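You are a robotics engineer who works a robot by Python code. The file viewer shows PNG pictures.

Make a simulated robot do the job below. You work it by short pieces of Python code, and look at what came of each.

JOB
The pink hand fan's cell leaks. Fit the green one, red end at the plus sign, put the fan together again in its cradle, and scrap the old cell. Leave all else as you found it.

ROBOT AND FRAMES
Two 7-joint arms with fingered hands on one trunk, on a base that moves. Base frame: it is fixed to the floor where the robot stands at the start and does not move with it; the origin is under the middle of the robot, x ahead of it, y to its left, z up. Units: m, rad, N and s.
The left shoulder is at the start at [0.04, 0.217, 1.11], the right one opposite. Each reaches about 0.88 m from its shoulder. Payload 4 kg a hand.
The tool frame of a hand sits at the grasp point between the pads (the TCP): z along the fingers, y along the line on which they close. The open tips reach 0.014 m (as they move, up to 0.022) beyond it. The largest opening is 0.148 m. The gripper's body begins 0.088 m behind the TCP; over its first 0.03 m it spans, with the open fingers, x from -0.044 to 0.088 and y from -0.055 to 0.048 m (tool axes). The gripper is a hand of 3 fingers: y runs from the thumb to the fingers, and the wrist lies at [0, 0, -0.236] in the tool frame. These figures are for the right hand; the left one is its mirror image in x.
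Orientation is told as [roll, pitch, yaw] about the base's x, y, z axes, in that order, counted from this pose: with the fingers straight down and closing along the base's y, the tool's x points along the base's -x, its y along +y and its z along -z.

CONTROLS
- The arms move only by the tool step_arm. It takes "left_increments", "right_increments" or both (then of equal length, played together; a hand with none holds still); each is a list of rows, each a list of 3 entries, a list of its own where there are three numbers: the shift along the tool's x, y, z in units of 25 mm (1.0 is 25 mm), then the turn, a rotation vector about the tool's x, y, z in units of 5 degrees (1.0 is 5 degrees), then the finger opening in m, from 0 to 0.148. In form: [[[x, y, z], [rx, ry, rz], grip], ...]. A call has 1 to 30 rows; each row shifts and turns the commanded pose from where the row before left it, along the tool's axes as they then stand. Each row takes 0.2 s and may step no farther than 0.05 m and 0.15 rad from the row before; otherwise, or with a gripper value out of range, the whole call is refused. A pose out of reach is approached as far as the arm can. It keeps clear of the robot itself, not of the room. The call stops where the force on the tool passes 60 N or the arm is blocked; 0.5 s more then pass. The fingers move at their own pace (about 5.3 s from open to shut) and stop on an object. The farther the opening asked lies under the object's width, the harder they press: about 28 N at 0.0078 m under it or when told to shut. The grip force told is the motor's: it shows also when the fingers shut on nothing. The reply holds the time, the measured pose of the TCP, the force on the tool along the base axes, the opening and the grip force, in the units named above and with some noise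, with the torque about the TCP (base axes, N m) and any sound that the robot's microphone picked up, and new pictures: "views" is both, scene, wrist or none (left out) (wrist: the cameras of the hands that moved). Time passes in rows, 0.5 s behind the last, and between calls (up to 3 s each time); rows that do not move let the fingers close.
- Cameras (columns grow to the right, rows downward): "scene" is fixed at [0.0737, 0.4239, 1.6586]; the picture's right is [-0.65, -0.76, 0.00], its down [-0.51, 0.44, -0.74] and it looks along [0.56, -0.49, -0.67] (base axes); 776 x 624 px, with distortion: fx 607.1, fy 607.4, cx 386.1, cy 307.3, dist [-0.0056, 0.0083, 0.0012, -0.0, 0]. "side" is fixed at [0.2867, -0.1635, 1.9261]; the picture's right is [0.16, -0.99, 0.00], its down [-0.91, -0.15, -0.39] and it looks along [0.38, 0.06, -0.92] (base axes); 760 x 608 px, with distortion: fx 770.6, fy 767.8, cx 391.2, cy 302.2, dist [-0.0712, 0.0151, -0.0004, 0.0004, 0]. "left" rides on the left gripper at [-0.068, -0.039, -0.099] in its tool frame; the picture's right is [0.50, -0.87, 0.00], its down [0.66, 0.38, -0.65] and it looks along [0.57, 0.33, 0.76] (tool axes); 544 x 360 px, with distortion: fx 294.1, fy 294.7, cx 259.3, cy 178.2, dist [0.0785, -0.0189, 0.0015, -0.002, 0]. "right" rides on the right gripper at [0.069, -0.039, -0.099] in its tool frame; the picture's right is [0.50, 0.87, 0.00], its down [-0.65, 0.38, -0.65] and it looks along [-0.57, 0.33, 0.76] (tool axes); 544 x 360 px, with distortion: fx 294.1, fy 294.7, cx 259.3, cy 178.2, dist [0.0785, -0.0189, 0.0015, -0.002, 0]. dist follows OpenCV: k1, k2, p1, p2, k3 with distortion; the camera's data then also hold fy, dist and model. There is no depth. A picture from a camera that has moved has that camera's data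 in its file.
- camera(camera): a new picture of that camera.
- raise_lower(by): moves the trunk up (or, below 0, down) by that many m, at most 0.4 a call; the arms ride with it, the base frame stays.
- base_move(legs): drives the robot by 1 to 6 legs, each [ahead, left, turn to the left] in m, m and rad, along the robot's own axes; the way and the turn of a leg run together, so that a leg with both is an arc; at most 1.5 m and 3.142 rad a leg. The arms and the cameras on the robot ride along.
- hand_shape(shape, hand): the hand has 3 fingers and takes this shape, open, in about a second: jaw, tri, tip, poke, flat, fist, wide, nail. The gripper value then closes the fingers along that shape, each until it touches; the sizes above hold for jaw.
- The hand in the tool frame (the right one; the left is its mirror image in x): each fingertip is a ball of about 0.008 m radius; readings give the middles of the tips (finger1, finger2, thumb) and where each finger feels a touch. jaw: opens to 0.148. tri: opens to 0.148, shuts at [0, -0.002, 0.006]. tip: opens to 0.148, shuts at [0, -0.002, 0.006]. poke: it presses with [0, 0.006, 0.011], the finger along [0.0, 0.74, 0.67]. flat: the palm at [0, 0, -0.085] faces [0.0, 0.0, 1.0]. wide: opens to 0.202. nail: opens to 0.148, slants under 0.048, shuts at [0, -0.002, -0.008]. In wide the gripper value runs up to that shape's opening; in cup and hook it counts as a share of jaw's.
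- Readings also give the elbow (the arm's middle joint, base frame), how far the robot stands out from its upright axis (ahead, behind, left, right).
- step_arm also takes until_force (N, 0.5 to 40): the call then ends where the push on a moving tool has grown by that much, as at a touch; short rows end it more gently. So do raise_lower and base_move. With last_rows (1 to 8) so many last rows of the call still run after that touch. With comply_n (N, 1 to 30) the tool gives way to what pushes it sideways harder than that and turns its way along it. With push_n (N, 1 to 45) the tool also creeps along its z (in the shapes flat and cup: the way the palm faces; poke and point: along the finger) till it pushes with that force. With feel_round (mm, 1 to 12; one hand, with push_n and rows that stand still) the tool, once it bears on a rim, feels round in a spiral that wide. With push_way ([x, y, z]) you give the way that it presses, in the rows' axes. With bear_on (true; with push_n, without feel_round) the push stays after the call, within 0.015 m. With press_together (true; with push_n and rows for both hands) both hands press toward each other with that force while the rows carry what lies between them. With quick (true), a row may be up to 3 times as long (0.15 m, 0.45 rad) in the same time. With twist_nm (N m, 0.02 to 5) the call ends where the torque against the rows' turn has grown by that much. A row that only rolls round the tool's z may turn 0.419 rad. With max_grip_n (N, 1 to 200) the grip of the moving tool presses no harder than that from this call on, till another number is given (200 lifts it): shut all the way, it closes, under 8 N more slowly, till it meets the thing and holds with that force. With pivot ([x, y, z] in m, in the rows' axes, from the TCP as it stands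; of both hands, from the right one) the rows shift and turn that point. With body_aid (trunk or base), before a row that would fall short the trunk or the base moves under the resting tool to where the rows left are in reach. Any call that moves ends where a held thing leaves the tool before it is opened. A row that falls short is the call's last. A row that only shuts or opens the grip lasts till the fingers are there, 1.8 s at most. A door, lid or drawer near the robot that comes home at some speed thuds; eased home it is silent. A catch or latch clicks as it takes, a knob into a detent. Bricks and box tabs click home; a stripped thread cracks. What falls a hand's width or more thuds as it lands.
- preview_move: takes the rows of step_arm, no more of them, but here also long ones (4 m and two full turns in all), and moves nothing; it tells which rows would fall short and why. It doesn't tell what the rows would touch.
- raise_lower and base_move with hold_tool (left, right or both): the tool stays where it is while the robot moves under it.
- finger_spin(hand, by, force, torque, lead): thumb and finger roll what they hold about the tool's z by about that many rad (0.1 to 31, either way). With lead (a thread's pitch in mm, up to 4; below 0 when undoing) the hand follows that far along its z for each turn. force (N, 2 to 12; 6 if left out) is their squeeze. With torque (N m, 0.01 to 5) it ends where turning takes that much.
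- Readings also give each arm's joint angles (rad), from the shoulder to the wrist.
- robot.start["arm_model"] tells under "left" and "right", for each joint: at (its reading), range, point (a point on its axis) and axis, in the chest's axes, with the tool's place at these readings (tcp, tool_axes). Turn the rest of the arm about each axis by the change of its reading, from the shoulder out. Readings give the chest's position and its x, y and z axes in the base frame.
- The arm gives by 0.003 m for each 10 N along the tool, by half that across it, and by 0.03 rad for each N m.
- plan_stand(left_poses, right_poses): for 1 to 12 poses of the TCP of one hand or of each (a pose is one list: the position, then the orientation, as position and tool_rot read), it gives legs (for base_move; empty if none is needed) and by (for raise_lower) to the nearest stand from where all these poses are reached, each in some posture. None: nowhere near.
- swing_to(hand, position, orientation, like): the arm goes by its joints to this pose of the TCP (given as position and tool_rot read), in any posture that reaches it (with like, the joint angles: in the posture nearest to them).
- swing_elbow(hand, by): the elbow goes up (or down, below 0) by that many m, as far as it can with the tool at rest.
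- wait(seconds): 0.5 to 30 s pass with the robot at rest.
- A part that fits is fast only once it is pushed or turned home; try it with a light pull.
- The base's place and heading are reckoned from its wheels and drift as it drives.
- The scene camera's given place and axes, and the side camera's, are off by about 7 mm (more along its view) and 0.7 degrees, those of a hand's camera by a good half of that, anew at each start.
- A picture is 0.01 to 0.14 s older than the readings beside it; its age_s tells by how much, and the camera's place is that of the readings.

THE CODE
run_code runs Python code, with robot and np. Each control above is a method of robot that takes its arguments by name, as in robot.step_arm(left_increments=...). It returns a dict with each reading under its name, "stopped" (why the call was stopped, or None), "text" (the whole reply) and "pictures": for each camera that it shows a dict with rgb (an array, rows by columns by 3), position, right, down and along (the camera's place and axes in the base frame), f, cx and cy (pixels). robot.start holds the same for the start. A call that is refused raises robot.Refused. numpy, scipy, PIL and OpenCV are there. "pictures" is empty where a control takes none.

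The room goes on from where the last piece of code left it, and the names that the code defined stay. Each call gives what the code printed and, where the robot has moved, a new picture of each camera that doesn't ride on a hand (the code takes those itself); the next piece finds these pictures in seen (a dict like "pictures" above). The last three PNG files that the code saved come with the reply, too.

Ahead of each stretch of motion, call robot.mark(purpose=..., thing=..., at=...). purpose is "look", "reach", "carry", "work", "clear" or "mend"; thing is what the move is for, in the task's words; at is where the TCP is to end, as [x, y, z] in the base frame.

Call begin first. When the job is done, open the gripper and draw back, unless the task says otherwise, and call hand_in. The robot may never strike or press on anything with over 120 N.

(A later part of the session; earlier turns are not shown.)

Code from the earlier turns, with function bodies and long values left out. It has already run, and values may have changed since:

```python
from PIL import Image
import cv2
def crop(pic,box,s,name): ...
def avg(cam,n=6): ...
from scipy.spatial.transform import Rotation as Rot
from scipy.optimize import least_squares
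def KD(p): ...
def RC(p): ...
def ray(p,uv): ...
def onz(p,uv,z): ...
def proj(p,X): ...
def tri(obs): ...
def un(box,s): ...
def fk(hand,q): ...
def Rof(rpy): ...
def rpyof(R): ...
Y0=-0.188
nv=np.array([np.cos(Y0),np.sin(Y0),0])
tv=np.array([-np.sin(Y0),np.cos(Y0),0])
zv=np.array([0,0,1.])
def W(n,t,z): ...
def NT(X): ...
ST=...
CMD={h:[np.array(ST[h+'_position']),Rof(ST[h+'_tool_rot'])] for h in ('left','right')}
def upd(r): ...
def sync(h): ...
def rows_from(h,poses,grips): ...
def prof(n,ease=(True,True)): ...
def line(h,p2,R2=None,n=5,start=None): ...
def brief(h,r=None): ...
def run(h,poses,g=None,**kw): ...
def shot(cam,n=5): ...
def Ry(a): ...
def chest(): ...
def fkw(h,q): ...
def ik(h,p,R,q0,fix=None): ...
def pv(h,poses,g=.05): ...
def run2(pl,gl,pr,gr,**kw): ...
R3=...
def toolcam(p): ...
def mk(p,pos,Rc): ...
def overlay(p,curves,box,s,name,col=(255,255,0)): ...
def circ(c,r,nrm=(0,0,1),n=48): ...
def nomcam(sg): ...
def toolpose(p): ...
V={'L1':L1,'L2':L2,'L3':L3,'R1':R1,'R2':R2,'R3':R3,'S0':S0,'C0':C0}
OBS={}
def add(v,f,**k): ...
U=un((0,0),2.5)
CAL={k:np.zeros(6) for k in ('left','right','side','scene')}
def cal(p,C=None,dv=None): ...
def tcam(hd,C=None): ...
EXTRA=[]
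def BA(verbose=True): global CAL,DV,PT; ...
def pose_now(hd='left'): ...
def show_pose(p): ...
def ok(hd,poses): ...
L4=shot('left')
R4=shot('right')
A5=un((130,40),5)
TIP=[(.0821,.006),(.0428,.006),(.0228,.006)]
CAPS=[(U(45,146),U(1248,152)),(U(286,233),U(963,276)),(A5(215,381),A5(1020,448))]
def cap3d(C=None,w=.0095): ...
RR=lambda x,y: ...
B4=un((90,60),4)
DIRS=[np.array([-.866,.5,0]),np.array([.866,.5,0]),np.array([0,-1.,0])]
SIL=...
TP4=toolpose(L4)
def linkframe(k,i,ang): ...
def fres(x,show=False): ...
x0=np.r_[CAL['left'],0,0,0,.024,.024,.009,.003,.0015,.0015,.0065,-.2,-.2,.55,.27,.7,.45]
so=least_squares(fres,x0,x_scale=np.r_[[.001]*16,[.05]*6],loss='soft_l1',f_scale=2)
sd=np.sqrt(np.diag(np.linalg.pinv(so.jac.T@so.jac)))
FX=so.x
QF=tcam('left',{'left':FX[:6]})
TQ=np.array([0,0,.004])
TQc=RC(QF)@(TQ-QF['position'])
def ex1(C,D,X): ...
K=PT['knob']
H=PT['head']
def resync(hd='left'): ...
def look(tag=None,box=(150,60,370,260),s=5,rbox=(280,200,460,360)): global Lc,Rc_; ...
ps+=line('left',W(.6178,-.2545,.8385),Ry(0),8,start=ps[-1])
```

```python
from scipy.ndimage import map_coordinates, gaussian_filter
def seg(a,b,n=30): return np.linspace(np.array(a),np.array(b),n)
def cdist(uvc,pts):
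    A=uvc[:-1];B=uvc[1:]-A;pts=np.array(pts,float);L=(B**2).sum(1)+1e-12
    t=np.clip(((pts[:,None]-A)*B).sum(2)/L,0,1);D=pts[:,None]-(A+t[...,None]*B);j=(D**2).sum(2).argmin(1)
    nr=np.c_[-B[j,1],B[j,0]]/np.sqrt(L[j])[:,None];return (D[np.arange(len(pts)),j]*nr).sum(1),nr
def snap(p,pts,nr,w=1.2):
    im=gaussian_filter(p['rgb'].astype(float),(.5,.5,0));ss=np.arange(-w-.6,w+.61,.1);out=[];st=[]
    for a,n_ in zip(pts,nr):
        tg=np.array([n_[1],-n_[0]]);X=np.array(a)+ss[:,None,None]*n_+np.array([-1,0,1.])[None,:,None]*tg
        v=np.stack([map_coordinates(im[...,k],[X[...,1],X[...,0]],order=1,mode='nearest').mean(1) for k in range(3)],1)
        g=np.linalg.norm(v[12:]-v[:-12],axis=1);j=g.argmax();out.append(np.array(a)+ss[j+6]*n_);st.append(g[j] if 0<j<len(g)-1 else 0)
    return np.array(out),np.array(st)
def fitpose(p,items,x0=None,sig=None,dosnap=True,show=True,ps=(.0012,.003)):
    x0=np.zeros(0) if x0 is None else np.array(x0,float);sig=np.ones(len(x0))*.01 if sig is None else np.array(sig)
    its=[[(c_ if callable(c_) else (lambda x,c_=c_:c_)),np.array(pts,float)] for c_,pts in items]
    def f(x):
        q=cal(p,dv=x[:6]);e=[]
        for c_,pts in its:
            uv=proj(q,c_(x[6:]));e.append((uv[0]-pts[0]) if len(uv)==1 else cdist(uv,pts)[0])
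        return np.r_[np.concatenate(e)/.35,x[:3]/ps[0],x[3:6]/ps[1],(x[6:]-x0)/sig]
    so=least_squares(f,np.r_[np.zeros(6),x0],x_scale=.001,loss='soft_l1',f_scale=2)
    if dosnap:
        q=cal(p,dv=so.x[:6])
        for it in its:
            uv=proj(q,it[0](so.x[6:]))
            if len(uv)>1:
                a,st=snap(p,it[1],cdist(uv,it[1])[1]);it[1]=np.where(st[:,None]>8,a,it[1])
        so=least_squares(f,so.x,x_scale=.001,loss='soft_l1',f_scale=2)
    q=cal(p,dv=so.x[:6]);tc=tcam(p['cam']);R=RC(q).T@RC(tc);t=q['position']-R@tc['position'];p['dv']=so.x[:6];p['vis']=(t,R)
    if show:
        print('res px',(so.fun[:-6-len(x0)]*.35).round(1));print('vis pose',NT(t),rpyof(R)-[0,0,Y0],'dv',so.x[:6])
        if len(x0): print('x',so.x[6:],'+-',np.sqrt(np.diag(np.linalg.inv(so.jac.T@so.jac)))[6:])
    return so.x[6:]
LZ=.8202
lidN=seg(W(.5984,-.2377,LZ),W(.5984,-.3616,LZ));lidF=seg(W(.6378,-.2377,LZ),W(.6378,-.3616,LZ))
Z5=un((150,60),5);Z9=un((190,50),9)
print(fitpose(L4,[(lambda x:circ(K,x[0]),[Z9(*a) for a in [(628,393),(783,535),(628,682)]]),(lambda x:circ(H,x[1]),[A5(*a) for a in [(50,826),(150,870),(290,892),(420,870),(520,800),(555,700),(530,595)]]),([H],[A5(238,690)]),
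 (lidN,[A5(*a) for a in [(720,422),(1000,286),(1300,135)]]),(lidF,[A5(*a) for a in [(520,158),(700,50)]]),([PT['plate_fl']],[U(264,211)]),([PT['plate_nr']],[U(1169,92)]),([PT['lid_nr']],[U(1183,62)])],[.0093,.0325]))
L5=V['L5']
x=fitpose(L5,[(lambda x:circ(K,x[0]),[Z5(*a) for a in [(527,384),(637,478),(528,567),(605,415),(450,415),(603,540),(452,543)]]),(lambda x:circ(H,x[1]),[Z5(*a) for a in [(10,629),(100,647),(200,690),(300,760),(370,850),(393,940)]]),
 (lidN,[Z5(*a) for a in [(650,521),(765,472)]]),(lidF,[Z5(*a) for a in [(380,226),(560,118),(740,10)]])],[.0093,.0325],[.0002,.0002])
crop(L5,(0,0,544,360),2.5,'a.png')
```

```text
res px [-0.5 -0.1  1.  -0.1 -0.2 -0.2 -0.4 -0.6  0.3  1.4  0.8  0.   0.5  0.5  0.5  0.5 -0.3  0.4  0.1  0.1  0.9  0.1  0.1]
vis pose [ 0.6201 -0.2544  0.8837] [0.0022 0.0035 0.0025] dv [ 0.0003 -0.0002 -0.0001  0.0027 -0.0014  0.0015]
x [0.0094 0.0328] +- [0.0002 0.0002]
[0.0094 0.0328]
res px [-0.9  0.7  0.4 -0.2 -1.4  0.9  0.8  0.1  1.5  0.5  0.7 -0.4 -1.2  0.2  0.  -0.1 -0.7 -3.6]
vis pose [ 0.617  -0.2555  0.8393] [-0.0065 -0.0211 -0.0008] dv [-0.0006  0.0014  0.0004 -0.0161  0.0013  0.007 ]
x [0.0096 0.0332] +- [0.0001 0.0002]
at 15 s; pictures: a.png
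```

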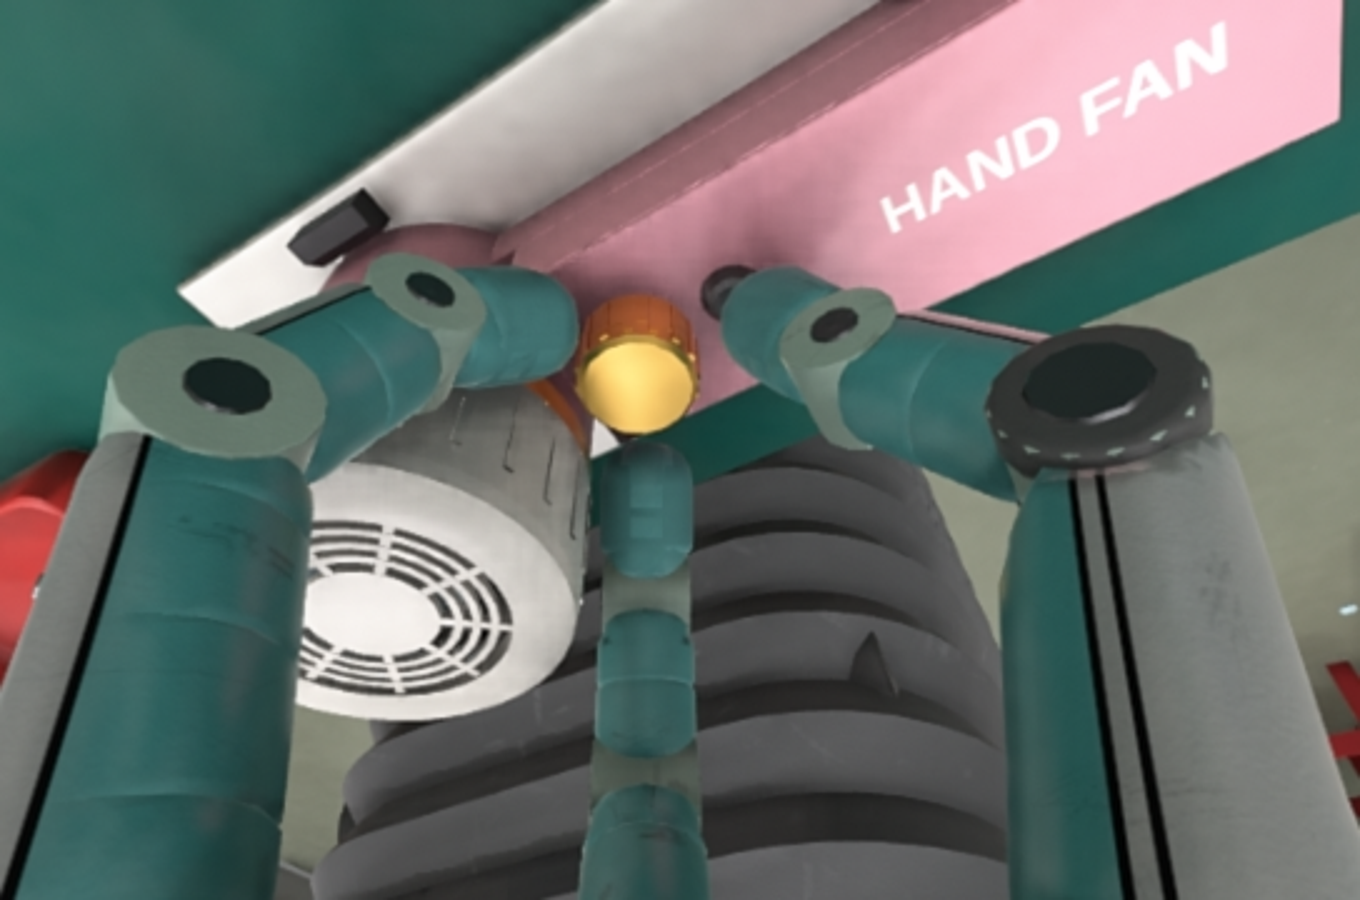

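```python
add('L5',U,plate_fl=(177,290),lid_nr=(1340,119));add('L5',Z5,knob=(527,477))
BA(False);print({k:DV[k] for k in('L3','L4','L5')},CAL['left']);K=PT['knob'];H=PT['head']
for k in ('knob','head','button','lid_nr','lid_nl','lid_fr','plate_fl'):print(k,NT(PT[k]))
lidN=seg(PT['lid_nl'],PT['lid_nr']);plF=seg(PT['plate_fl'],PT['plate_fr'])
x=fitpose(L5,[(lambda x:circ(K,x[0]),[Z5(*a) for a in [(527,384),(637,478),(528,567),(605,415),(450,415),(603,540),(452,543)]]),
 (lambda x:circ(H,x[1]),[U(*a) for a in [(330,713),(400,720),(480,711),(540,684),(574,630)]]),
 (lidN,[Z5(650,521),Z5(765,472),U(1000,279),U(1300,138)]),(lambda x:seg(W(x[2],-.2377,NT(PT['lid_nl'])[2]),W(x[2],-.36,NT(PT['lid_nl'])[2])),[Z5(*a) for a in [(380,226),(560,118),(720,27)]]),
 (plF,[U(300,209),U(450,108),U(590,14)]),([PT['plate_fl']],[U(177,290)]),([PT['lid_nr']],[U(1340,119)])],[.0094,.0328,.638],[.0002,.0003,.002])
q=cal(L5,dv=L5['dv']);print('knob in tool',L5['vis'][1].T@(K-L5['vis'][0]))
overlay(q,[circ(K,.0094),circ(K-[0,0,.013],.011),circ(H,.0328),circ(H,.023),lidN,plF,circ(PT['button'],.004)],(60,40,400,300),4,'a.png')
```

```text
{'L3': array([-0.0001, -0.0002,  0.0004, -0.0001, -0.0002, -0.0004]), 'L4': array([-0.0004, -0.0002,  0.0001,  0.0005, -0.0012,  0.0004]), 'L5': array([ 0.0004,  0.0006, -0.0004, -0.0001,  0.0015, -0.    ])} [-0.0004  0.0022  0.0032 -0.0011 -0.0064  0.0036]
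knob [ 0.6174 -0.2538  0.8349]
head [ 0.6174 -0.2043  0.8636]
button [ 0.6177 -0.2735  0.8231]
lid_nr [ 0.5982 -0.3621  0.8206]
lid_nl [ 0.5983 -0.2381  0.821 ]
lid_fr [ 0.6379 -0.3618  0.8205]
plate_fl [ 0.6614 -0.1595  0.7859]
res px [-0.  -0.1  0.2 -0.2 -0.2  0.2  0.9  0.  -0.3 -1.  -0.7  0.9  0.4  0.3  1.8 -0.2  0.4 -0.  -0.3  0.2 -0.1 -0.   0.3  0.5  0.   0.9]
vis pose [ 0.6171 -0.2557  0.8396] [ 0.002  -0.0005 -0.0086] dv [ 0.0009 -0.0004 -0.0009  0.006   0.0041 -0.0007]
x [0.0096 0.0323 0.6381] +- [0.0001 0.0002 0.0001]
knob in tool [-0.0003  0.0019  0.0046]
at 15 s; pictures: a.png
```

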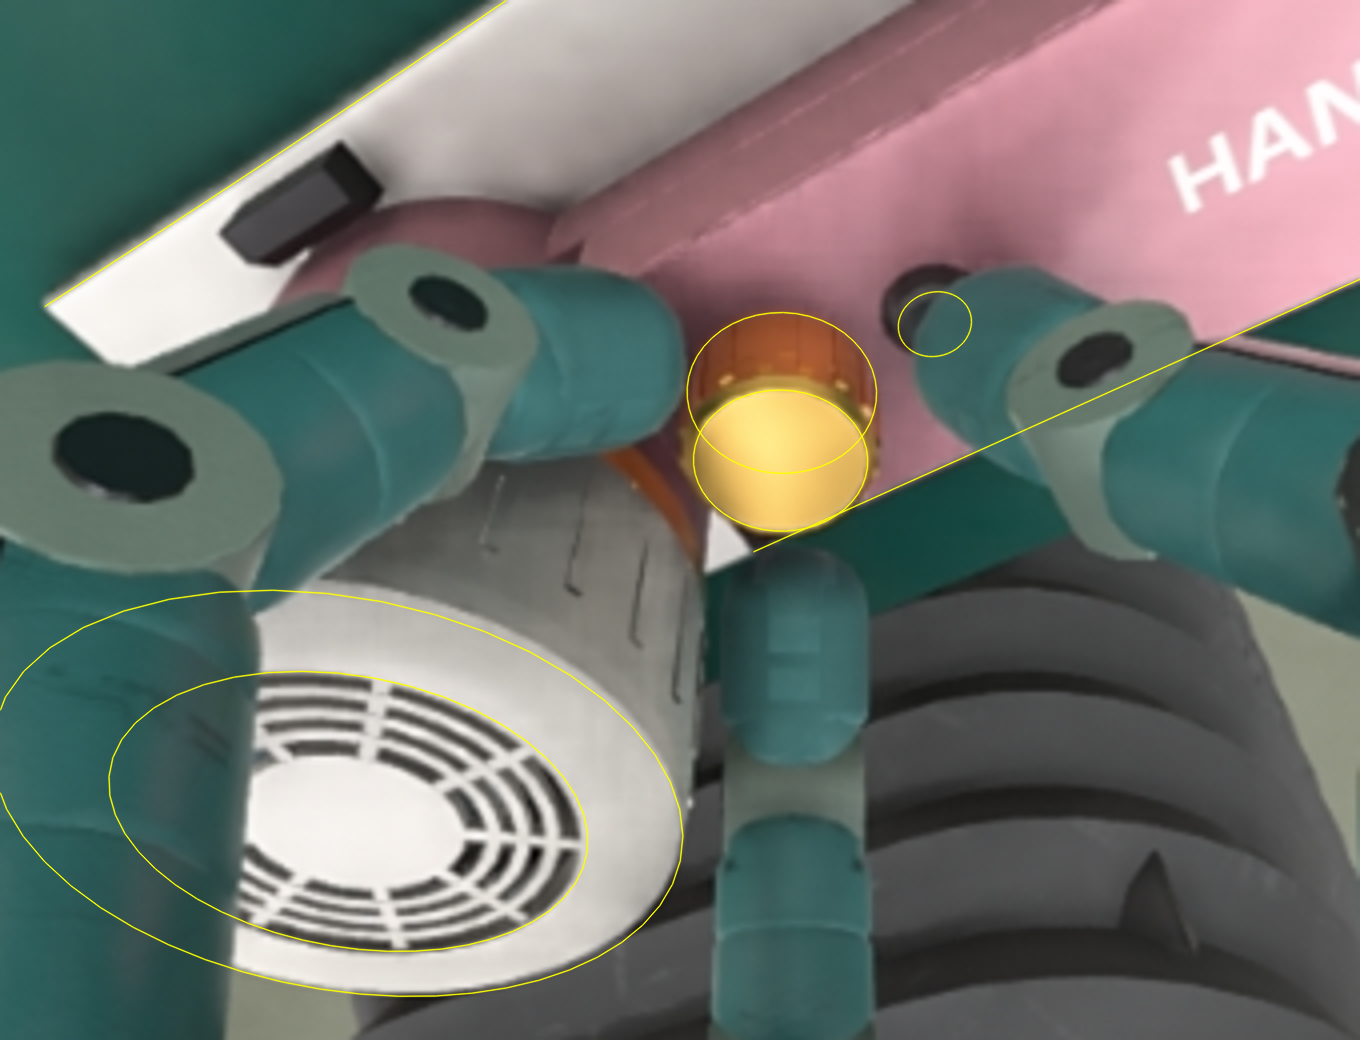

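```python
def rel(d,n=1,hd='left',R2=None): return line(hd,CMD[hd][0]+W(*d),R2,n)
ps=rel((.0004,.0014,-.0020));ps=ps+ps*3
r=run('left',ps,[.030,.012,.012,.012],max_grip_n=20);print(r['text'])
look('L6')
```

```text
left t 16.6 ntz [ 0.6165 -0.2568  0.8396] cmd [ 0.6182 -0.2531  0.8365] rot [-0.012, -0.005, -0.194] F [-0.2 -6.   3.4] M [-0.24 -0.01 -0.01] w 0.0206 gf 19.9 stop None
    {'left_mean force': [-0.26, -4.74, 2.77], 'left_touch': [[-0.0098, 0.0059, 0.0058], [0.0098, 0.0046, 0.0042], [-0.0023, -0.019, 0.0138]], 'right_mean force': [0.1, 0.21, -0.08], "left joints allow a turn about the tool's z of": [2.793, -3.665]}
time: 16.6
left_position: [0.5576, -0.3675, 0.8396]
left_tool_rot: [-0.012, -0.005, -0.194]
left_contact_force: [-1.3, -5.9, 3.4]
left_mean force: [-0.26, -4.74, 2.77]
left_moment: [-0.24, 0.04, -0.01]
left_grip_width: 0.0206
left_grasp_force: 19.9
left_shape: jaw
left_fingertips: [[-0.0149, 0.0076, 0.005], [0.0128, 0.0057, 0.0041], [0.0002, -0.0181, 0.0066]]
left_touch: [[-0.0098, 0.0059, 0.0058], [0.0098, 0.0046, 0.0042], [-0.0023, -0.019, 0.0138]]
left_joint angles: [1.632, -0.126, -1.738, 1.698, -2.04, 1.648, -0.26]
left_elbow: [0.6405, -0.0958, 1.1283]
right_position: [0.4335, -0.6135, 0.926]
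right_tool_rot: [-0.001, 0.006, 0.109]
right_contact_force: [0.5, -0.1, -0.4]
right_mean force: [0.1, 0.21, -0.08]
right_moment: [0.01, -0.02, -0.05]
right_grip_width: 0.0697
right_grasp_force: 0.1
right_shape: jaw
right_fingertips: [[0.0366, 0.0215, 0.0066], [-0.0369, 0.0213, 0.006], [0.0003, -0.0432, 0.006]]
right_joint angles: [2.553, 0.044, 2.365, 2.36, 0.756, 0.553, -0.405]
right_elbow: [0.432, -0.4639, 1.4002]
left joints allow a turn about the tool's z of: [2.793, -3.665]
trunk travel left (down, up): [-0.28, 0.225]
robot x, y, heading: [0.2203, -0.163, -0.186]
stands out: [0.467, 0.276, 0.276, 0.483]
chest position: [0.2266, -0.1688, 1.1095]
chest axes: [[0.9828, -0.1846, -0.0039], [0.1846, 0.9828, 0.0022], [0.0034, -0.0029, 1.0]]
pose [ 0.6171 -0.2555  0.8394] [-0.0124 -0.0066 -0.009 ] cmd [ 0.6182 -0.2531  0.8365]
tips [[-0.0149, 0.0076, 0.005], [0.0128, 0.0057, 0.0041], [0.0002, -0.0181, 0.0066]]
at 17 s; pictures: scene, side, a.png, b.png
```

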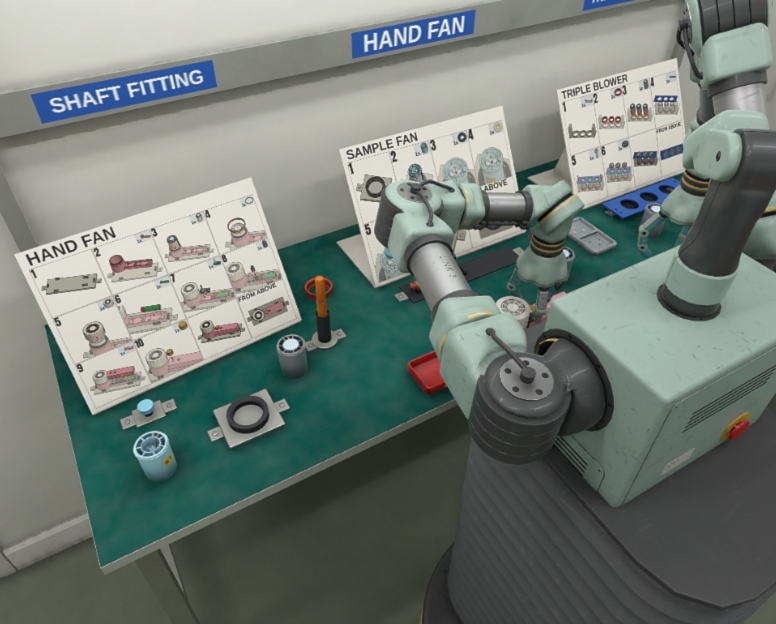

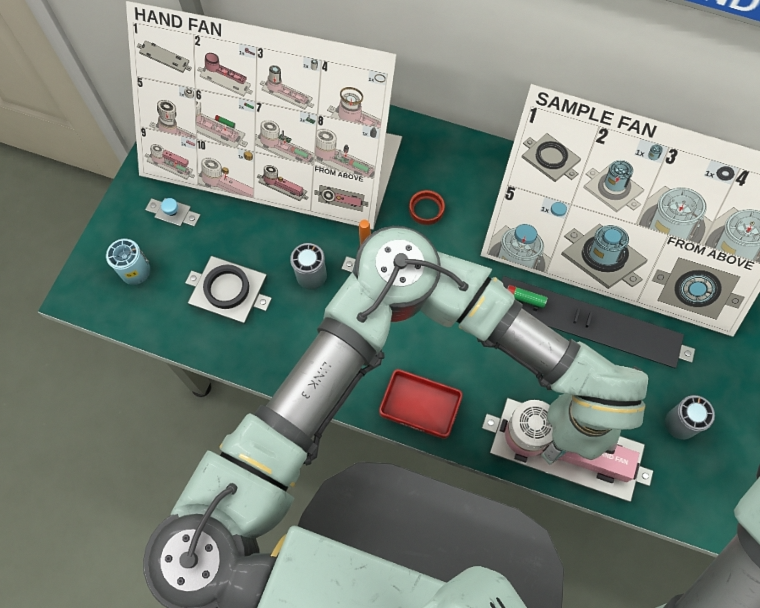

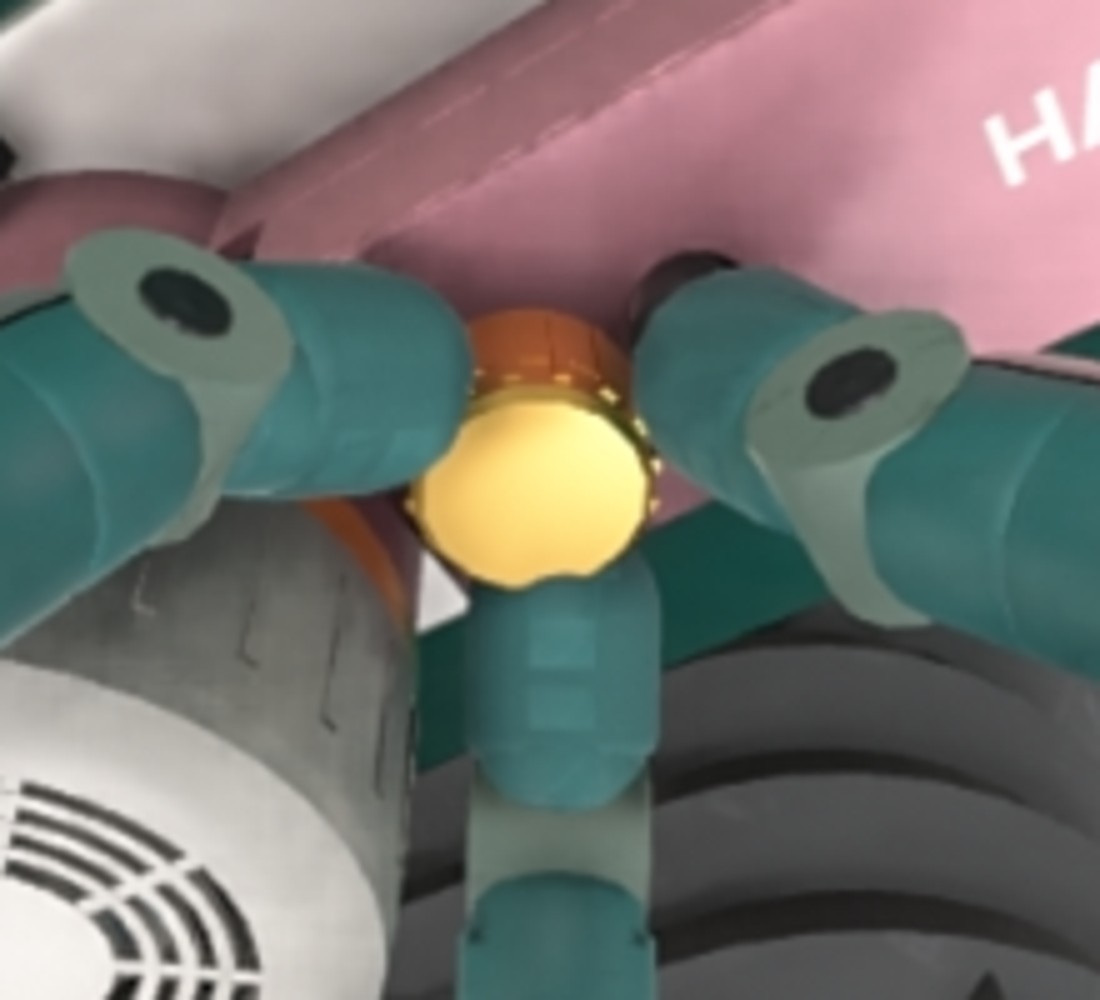

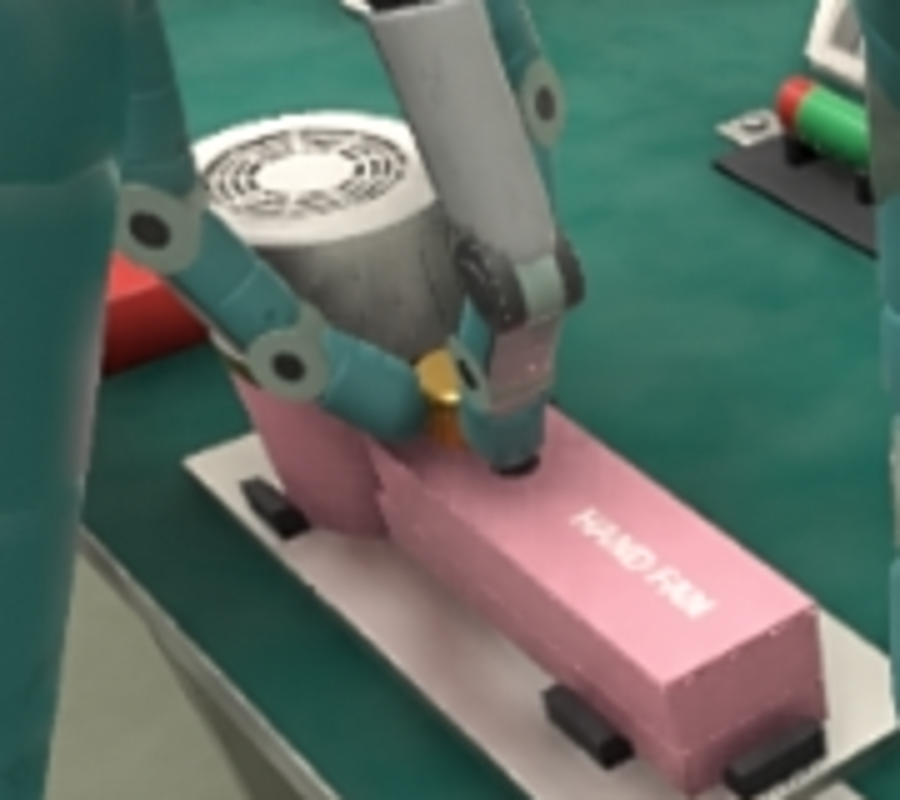

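```python
def shift(a,b,box,m=6):
    ga=cv2.cvtColor(a['rgb'],cv2.COLOR_RGB2GRAY).astype(np.float32);gb=cv2.cvtColor(b['rgb'],cv2.COLOR_RGB2GRAY).astype(np.float32)
    x0,y0,x1,y1=box;T=ga[y0:y1,x0:x1];gp=cv2.copyMakeBorder(gb,m,m,m,m,cv2.BORDER_REPLICATE)
    res=cv2.matchTemplate(gp[y0:y1+2*m,x0:x1+2*m],T,cv2.TM_CCOEFF_NORMED);j=np.unravel_index(res.argmax(),res.shape)
    Wm=np.array([[1,0,x0+j[1]-m],[0,1,y0+j[0]-m]],np.float32)
    try: cc,Wm=cv2.findTransformECC(T,gb,Wm,cv2.MOTION_TRANSLATION,(3,50,1e-5),None,1)
    except Exception: cc=-1
    return (Wm[:,2]-[x0,y0]).round(2),round(cc,2)
def bx(p,X,w=7): a=proj(cal(p),X)[0].round().astype(int);return (a[0]-w,a[1]-w,a[0]+w+1,a[1]+w+1)
def fanshift(b,a=None):
    a=a or R3
    for k in ('plate_nr','earR_n','plate_nl','lid_nr','lid_fr','head'): print(k,shift(a,b,bx(a,PT[k],12 if k=='head' else 7)))
fanshift(V['L5r']);fanshift(V['L6r'])
q=cal(R3)
for k in ('lid_nr','head'): print(k,[(proj(q,PT[k]+d*.001)-proj(q,PT[k]))[0].round(2) for d in (nv,tv,zv)])
tc=tcam('left');o,d=ray(tc,Z5(532,493));print([o+d*(z-o[2])/d[2] for z in (.001,.002,.003,.004)])
crop(V['L6'],(0,0,544,360),2.5,'a.png')
```

```text
plate_nr (array([-0.34,  0.14]), 1.0)
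earR_n (array([-0.25,  0.19]), 1.0)
plate_nl (array([-0.19,  0.15]), 1.0)
lid_nr (array([-0.27,  0.23]), 1.0)
lid_fr (array([-0.2 ,  0.22]), 0.99)
head (array([-0.11,  0.1 ]), 0.88)
plate_nr (array([-0.33,  0.33]), 1.0)
earR_n (array([-0.18,  0.39]), 1.0)
plate_nl (array([-0.16,  0.26]), 1.0)
lid_nr (array([0.3 , 0.63]), 0.99)
lid_fr (array([0.47, 0.67]), 0.99)
head (array([0.35, 0.45]), 0.77)
lid_nr [array([-0.8 ,  0.44]), array([0.56, 0.48]), array([0.17, 0.74])]
head [array([-0.8 ,  0.25]), array([0.41, 0.3 ]), array([0.32, 0.9 ])]
[array([-0.0011,  0.0008,  0.001 ]), array([-0.0005,  0.0011,  0.002 ]), array([0.0002, 0.0015, 0.003 ]), array([0.0008, 0.0019, 0.004 ])]
at 17 s; pictures: a.png
```

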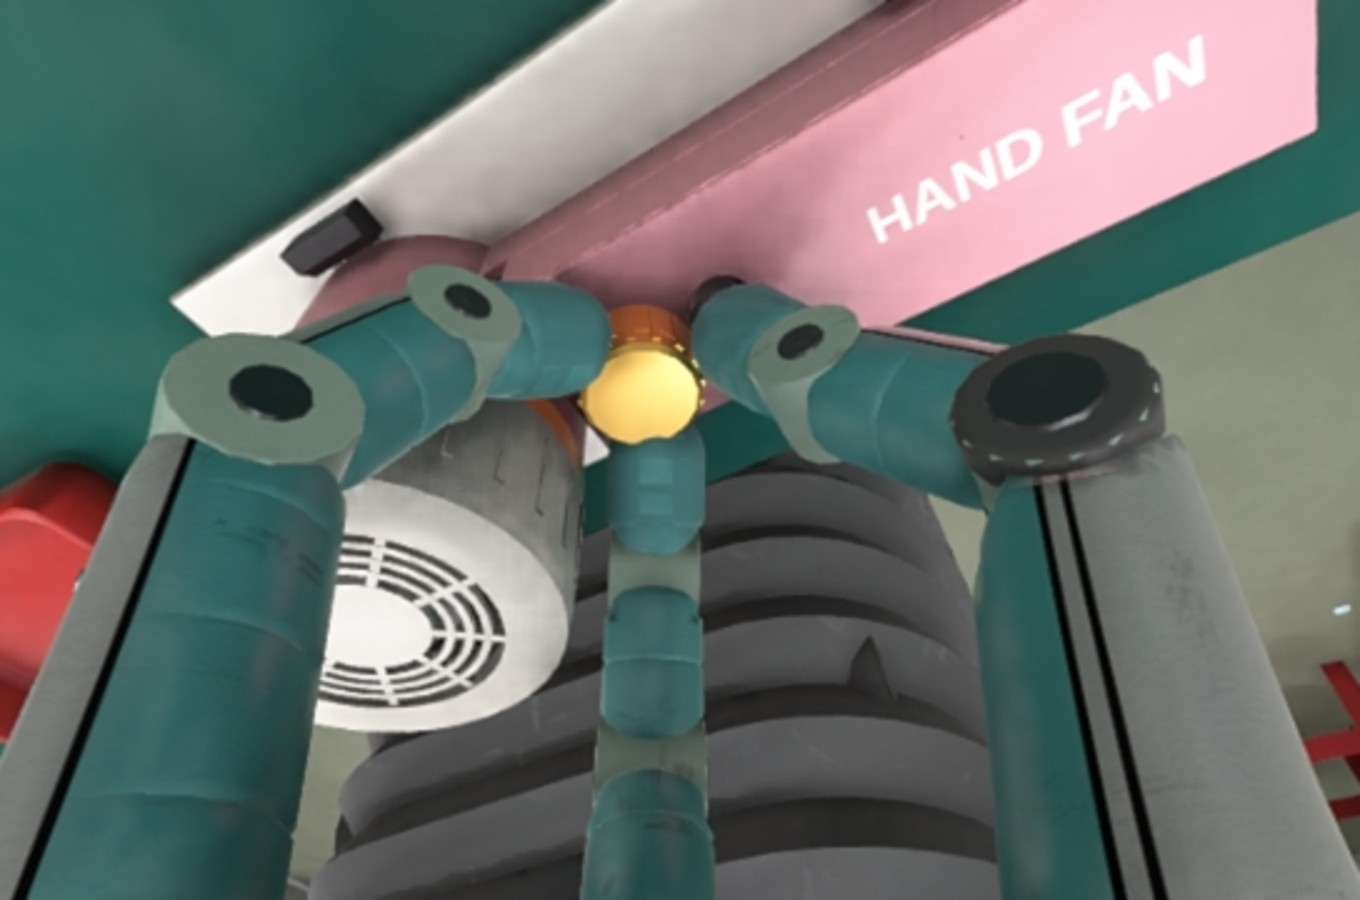

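```python
robot.mark(purpose='work',thing='gold knob of the pink hand fan',at=W(.6178,-.254,.86).tolist())
ps=rel((0,-.0008,.002),2);ps+=line('left',ps[-1][0]+[0,0,.003],None,3,start=ps[-1])
r=run('left',ps,until_force=14)
look('L7');fanshift(Rc_)
```

```text
left t 18.2 ntz [ 0.6161 -0.2537  0.8419] cmd [ 0.6182 -0.2539  0.8415] rot [-0.001, -0.003, -0.195] F [-0.1 -0.2  1.4] M [0.02 0.   0.03] w 0.0202 gf 19.7 stop None
    {'left_touch': [[-0.0099, 0.0078, 0.0048], [0.0082, 0.0045, 0.0031], [-0.0009, -0.009, 0.0039]], "left joints allow a turn about the tool's z of": [2.793, -3.665], 'heard': 'pop, pop'}
pose [ 0.6154 -0.2549  0.8426] [-0.0009 -0.0048 -0.006 ] cmd [ 0.6182 -0.2539  0.8415]
tips [[-0.015, 0.0079, 0.0049], [0.0128, 0.0057, 0.0041], [-0.0005, -0.0142, 0.0045]]
plate_nr (array([-0.31,  0.12]), 1.0)
earR_n (array([-0.2,  0.2]), 1.0)
plate_nl (array([-0.17,  0.14]), 1.0)
lid_nr (array([-0.22,  1.35]), 0.99)
lid_fr (array([0.13, 1.15]), 0.96)
head (array([0.64, 0.2 ]), 0.85)
at 18 s; pictures: scene, side, a.png, b.png
```

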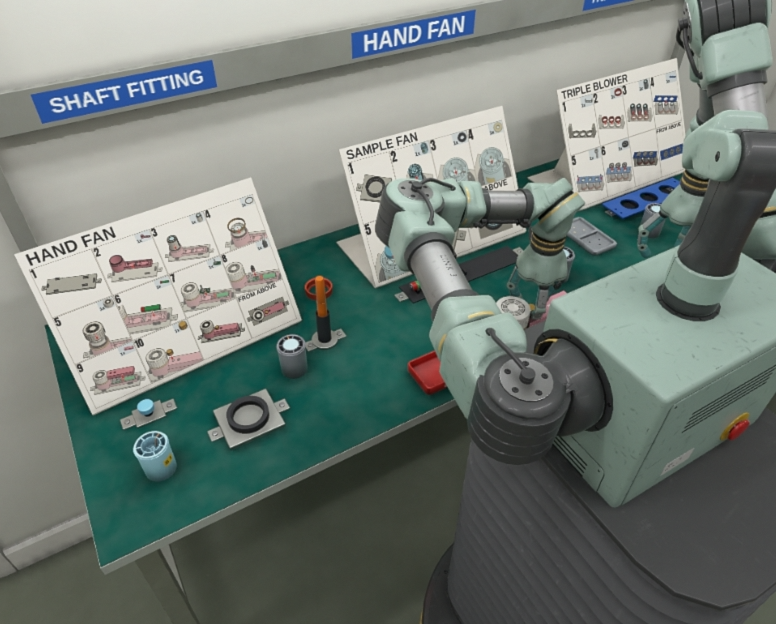

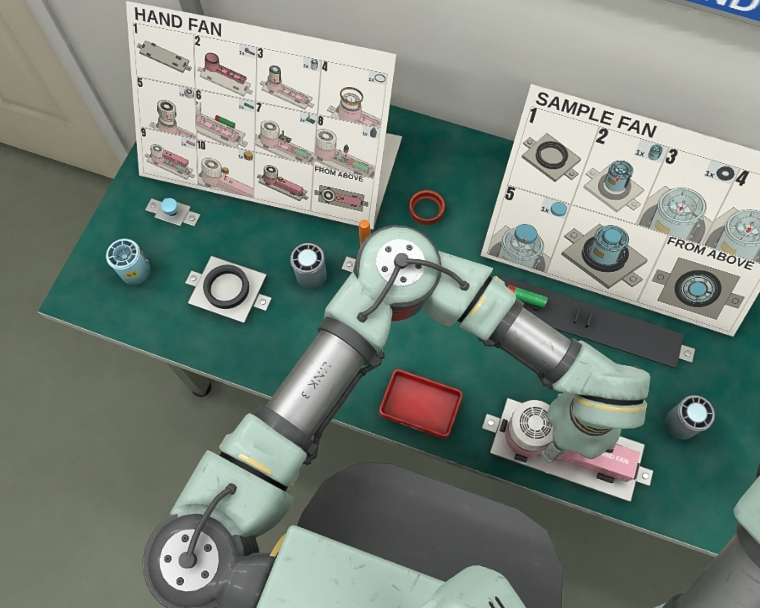

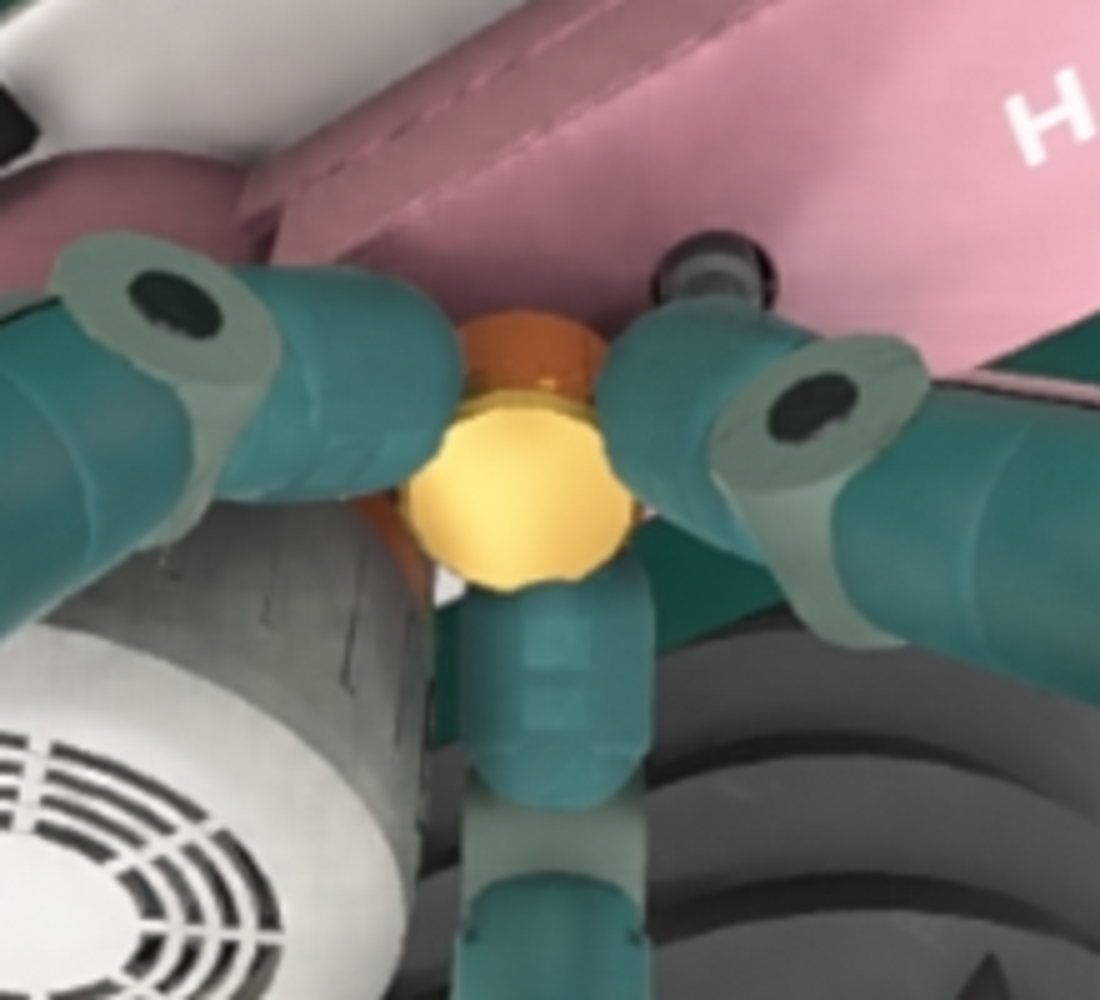

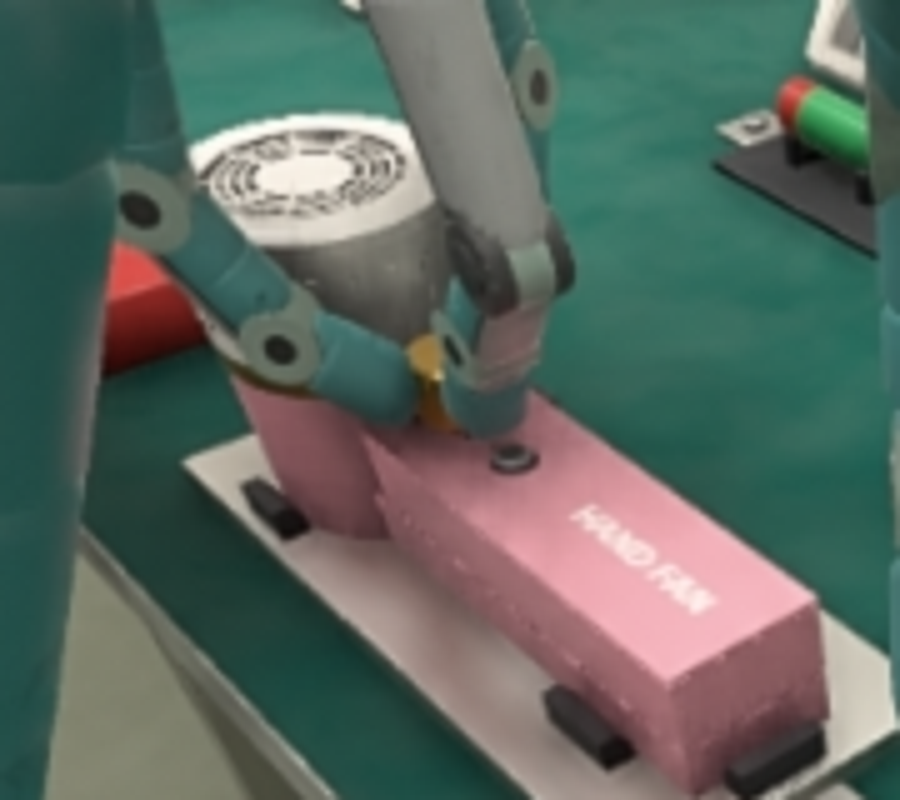

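```python
r=run('left',rel((.0003,0,.013),5),until_force=6)
look('L8');fanshift(Rc_)
```

```text
left t 19.6 ntz [ 0.6169 -0.2559  0.8573] cmd [ 0.6185 -0.2539  0.8545] rot [-0.001, -0.005, -0.195] F [-0.4 -0.8  0.1] M [-0.01 -0.   -0.01] w 0.0192 gf 19.8 stop None
    {'left_touch': [[-0.0119, 0.0072, 0.0029], [0.0063, 0.0078, 0.004], [-0.0009, -0.007, 0.0039]], "left joints allow a turn about the tool's z of": [2.793, -3.84]}
pose [ 0.6163 -0.2544  0.8554] [-0.0015 -0.0051 -0.0061] cmd [ 0.6185 -0.2539  0.8545]
tips [[-0.0138, 0.0079, 0.0041], [0.0104, 0.0107, 0.0044], [0.0002, -0.0122, 0.0035]]
plate_nr (array([-0.38,  0.23]), 1.0)
earR_n (array([-0.19,  0.31]), 1.0)
plate_nl (array([-0.2 ,  0.19]), 1.0)
lid_nr (array([-0.25,  1.47]), 0.99)
lid_fr (array([0.11, 1.21]), 0.96)
head (array([1.81, 3.47]), -1)
at 20 s; pictures: scene, side, a.png, b.png
```

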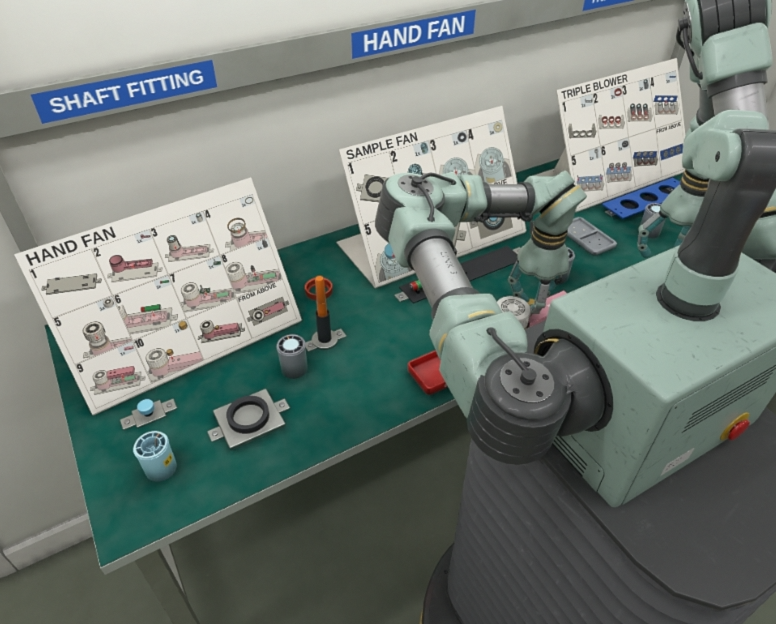

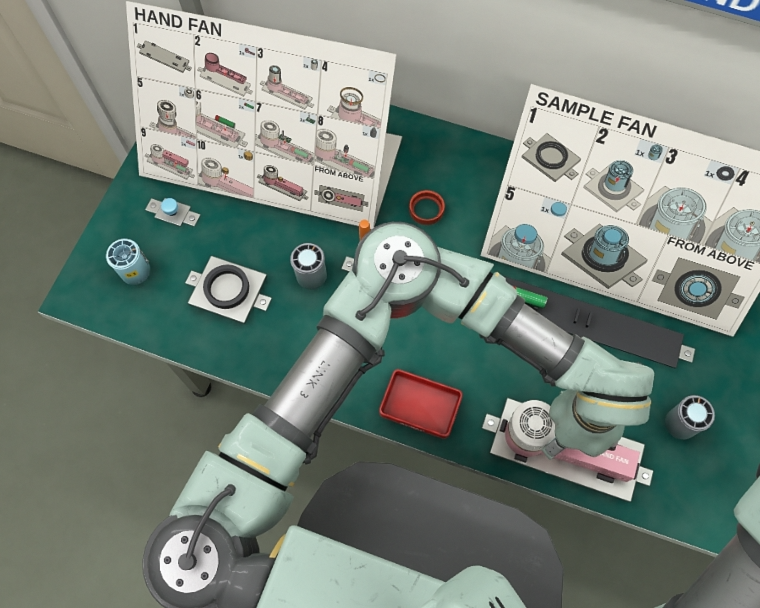

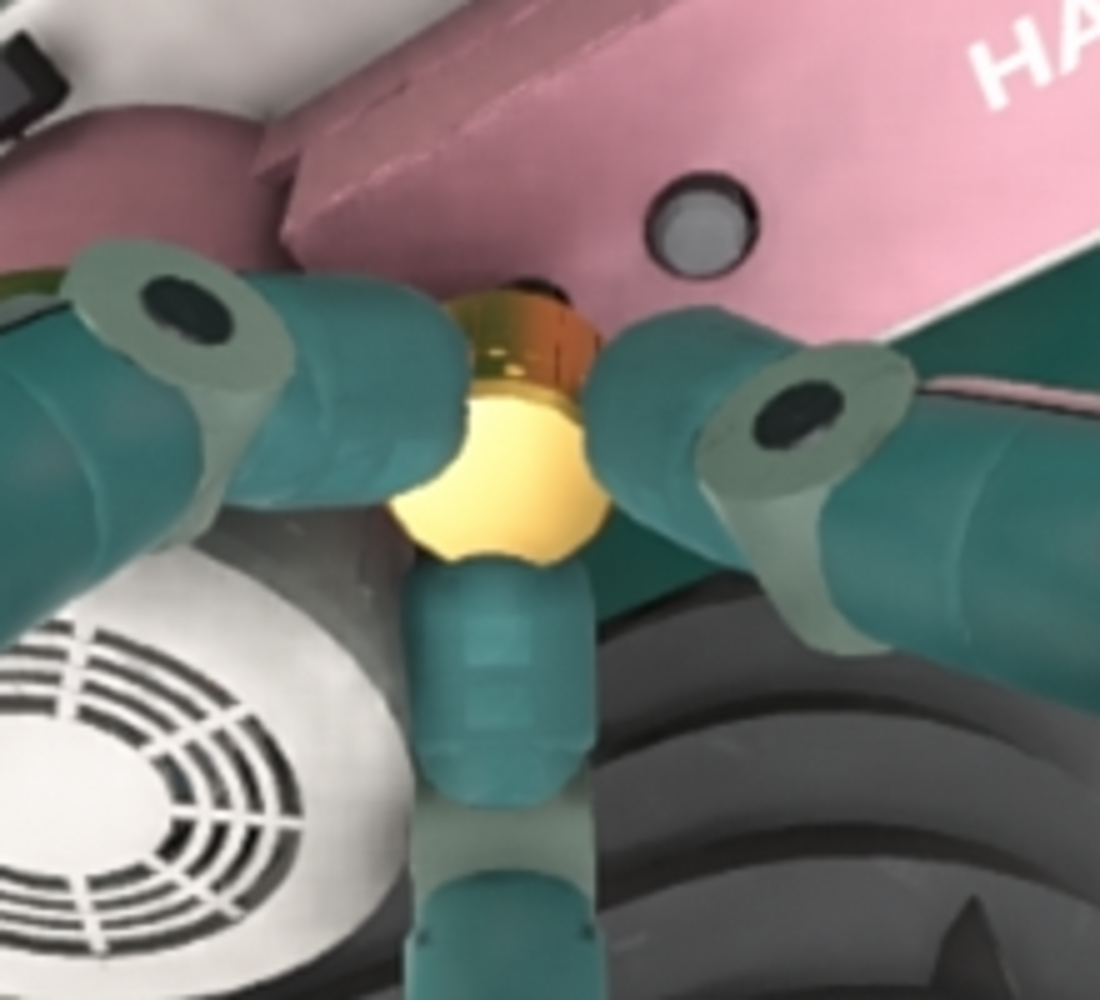

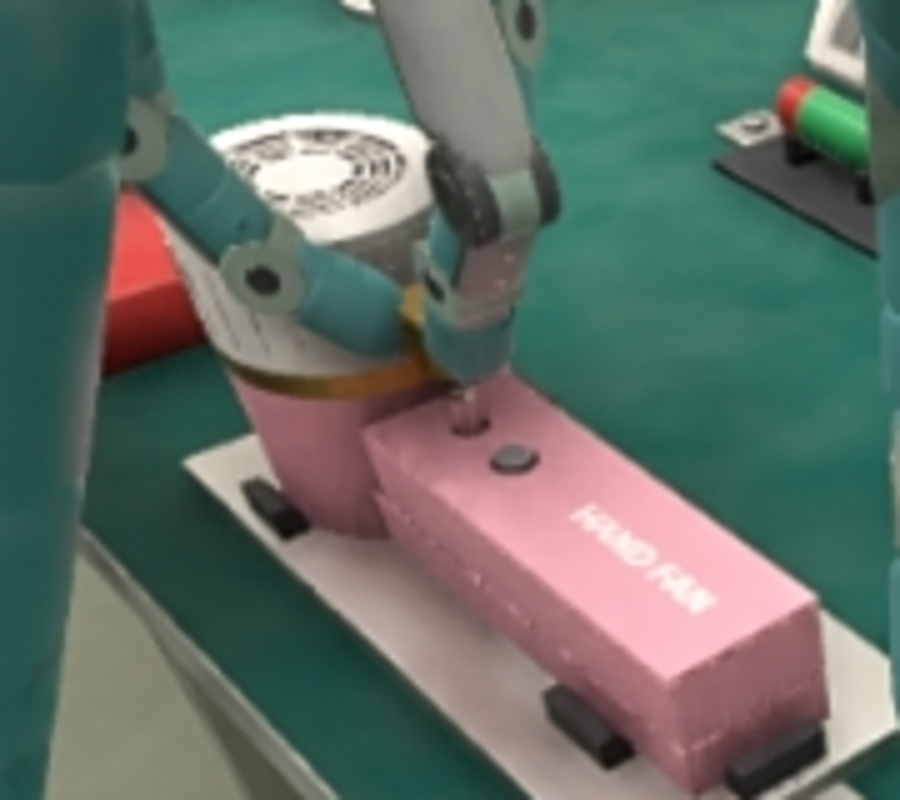

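```python
def curve(hd,way,n,R2=None,rad=.025,rspan=(0,1),ease=(True,True)):
    p0,R=CMD[hd];P_=[p0]+[np.array(w) for w in way];D=[P_[0]]
    for i in range(1,len(P_)-1):
        a,b,c_=P_[i-1:i+2];la,lc=np.linalg.norm(a-b),np.linalg.norm(c_-b)
        A=b+(a-b)/la*min(rad,la*.5);C_=b+(c_-b)/lc*min(rad,lc*.5)
        D+=[(1-t)**2*A+2*t*(1-t)*b+t*t*C_ for t in np.linspace(0,1,12)]
    D=np.array(D+[P_[-1]]);sl=np.r_[0,np.cumsum(np.linalg.norm(np.diff(D,axis=0),axis=1)+1e-9)]
    rv=np.zeros(3) if R2 is None else Rot.from_matrix(R.T@R2).as_rotvec()
    return [(np.array([np.interp(f*sl[-1],sl,D[:,k]) for k in range(3)]),R@Rot.from_rotvec(rv*np.clip((f-rspan[0])/(rspan[1]-rspan[0]),0,1)).as_matrix()) for f in prof(n,ease)]
KP=(.715,-.145)
robot.mark(purpose='carry',thing='gold knob of the pink hand fan',at=W(*KP,.793).tolist())
ps=curve('left',[W(.6185,-.256,.895),W(*KP,.885),W(*KP,.803)],13,rad=.018)
r=run('left',ok('left',ps),max_grip_n=8)
look('L9');crop(Lc,(0,0,544,360),2.5,'c.png')
```

```text
left t 22.6 ntz [ 0.7133 -0.146   0.8037] cmd [ 0.715 -0.145  0.803] rot [-0.003, -0.001, -0.195] F [ 0.8  0.8 -0.5] M [ 0.01  0.03 -0.01] w 0.0203 gf 8.7 stop None
    {'left_touch': [[-0.0095, 0.0067, 0.0046], [0.008, 0.0061, 0.0039], [-0.0009, -0.0091, 0.0049]], "left joints allow a turn about the tool's z of": [2.443, -4.014]}
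pose [ 0.7132 -0.146   0.8017] [-0.0005 -0.0014 -0.0051] cmd [ 0.715 -0.145  0.803]
tips [[-0.0139, 0.009, 0.0053], [0.0132, 0.0085, 0.0047], [-0.0001, -0.0155, 0.0051]]
at 23 s; pictures: scene, side, a.png, b.png, c.png
```

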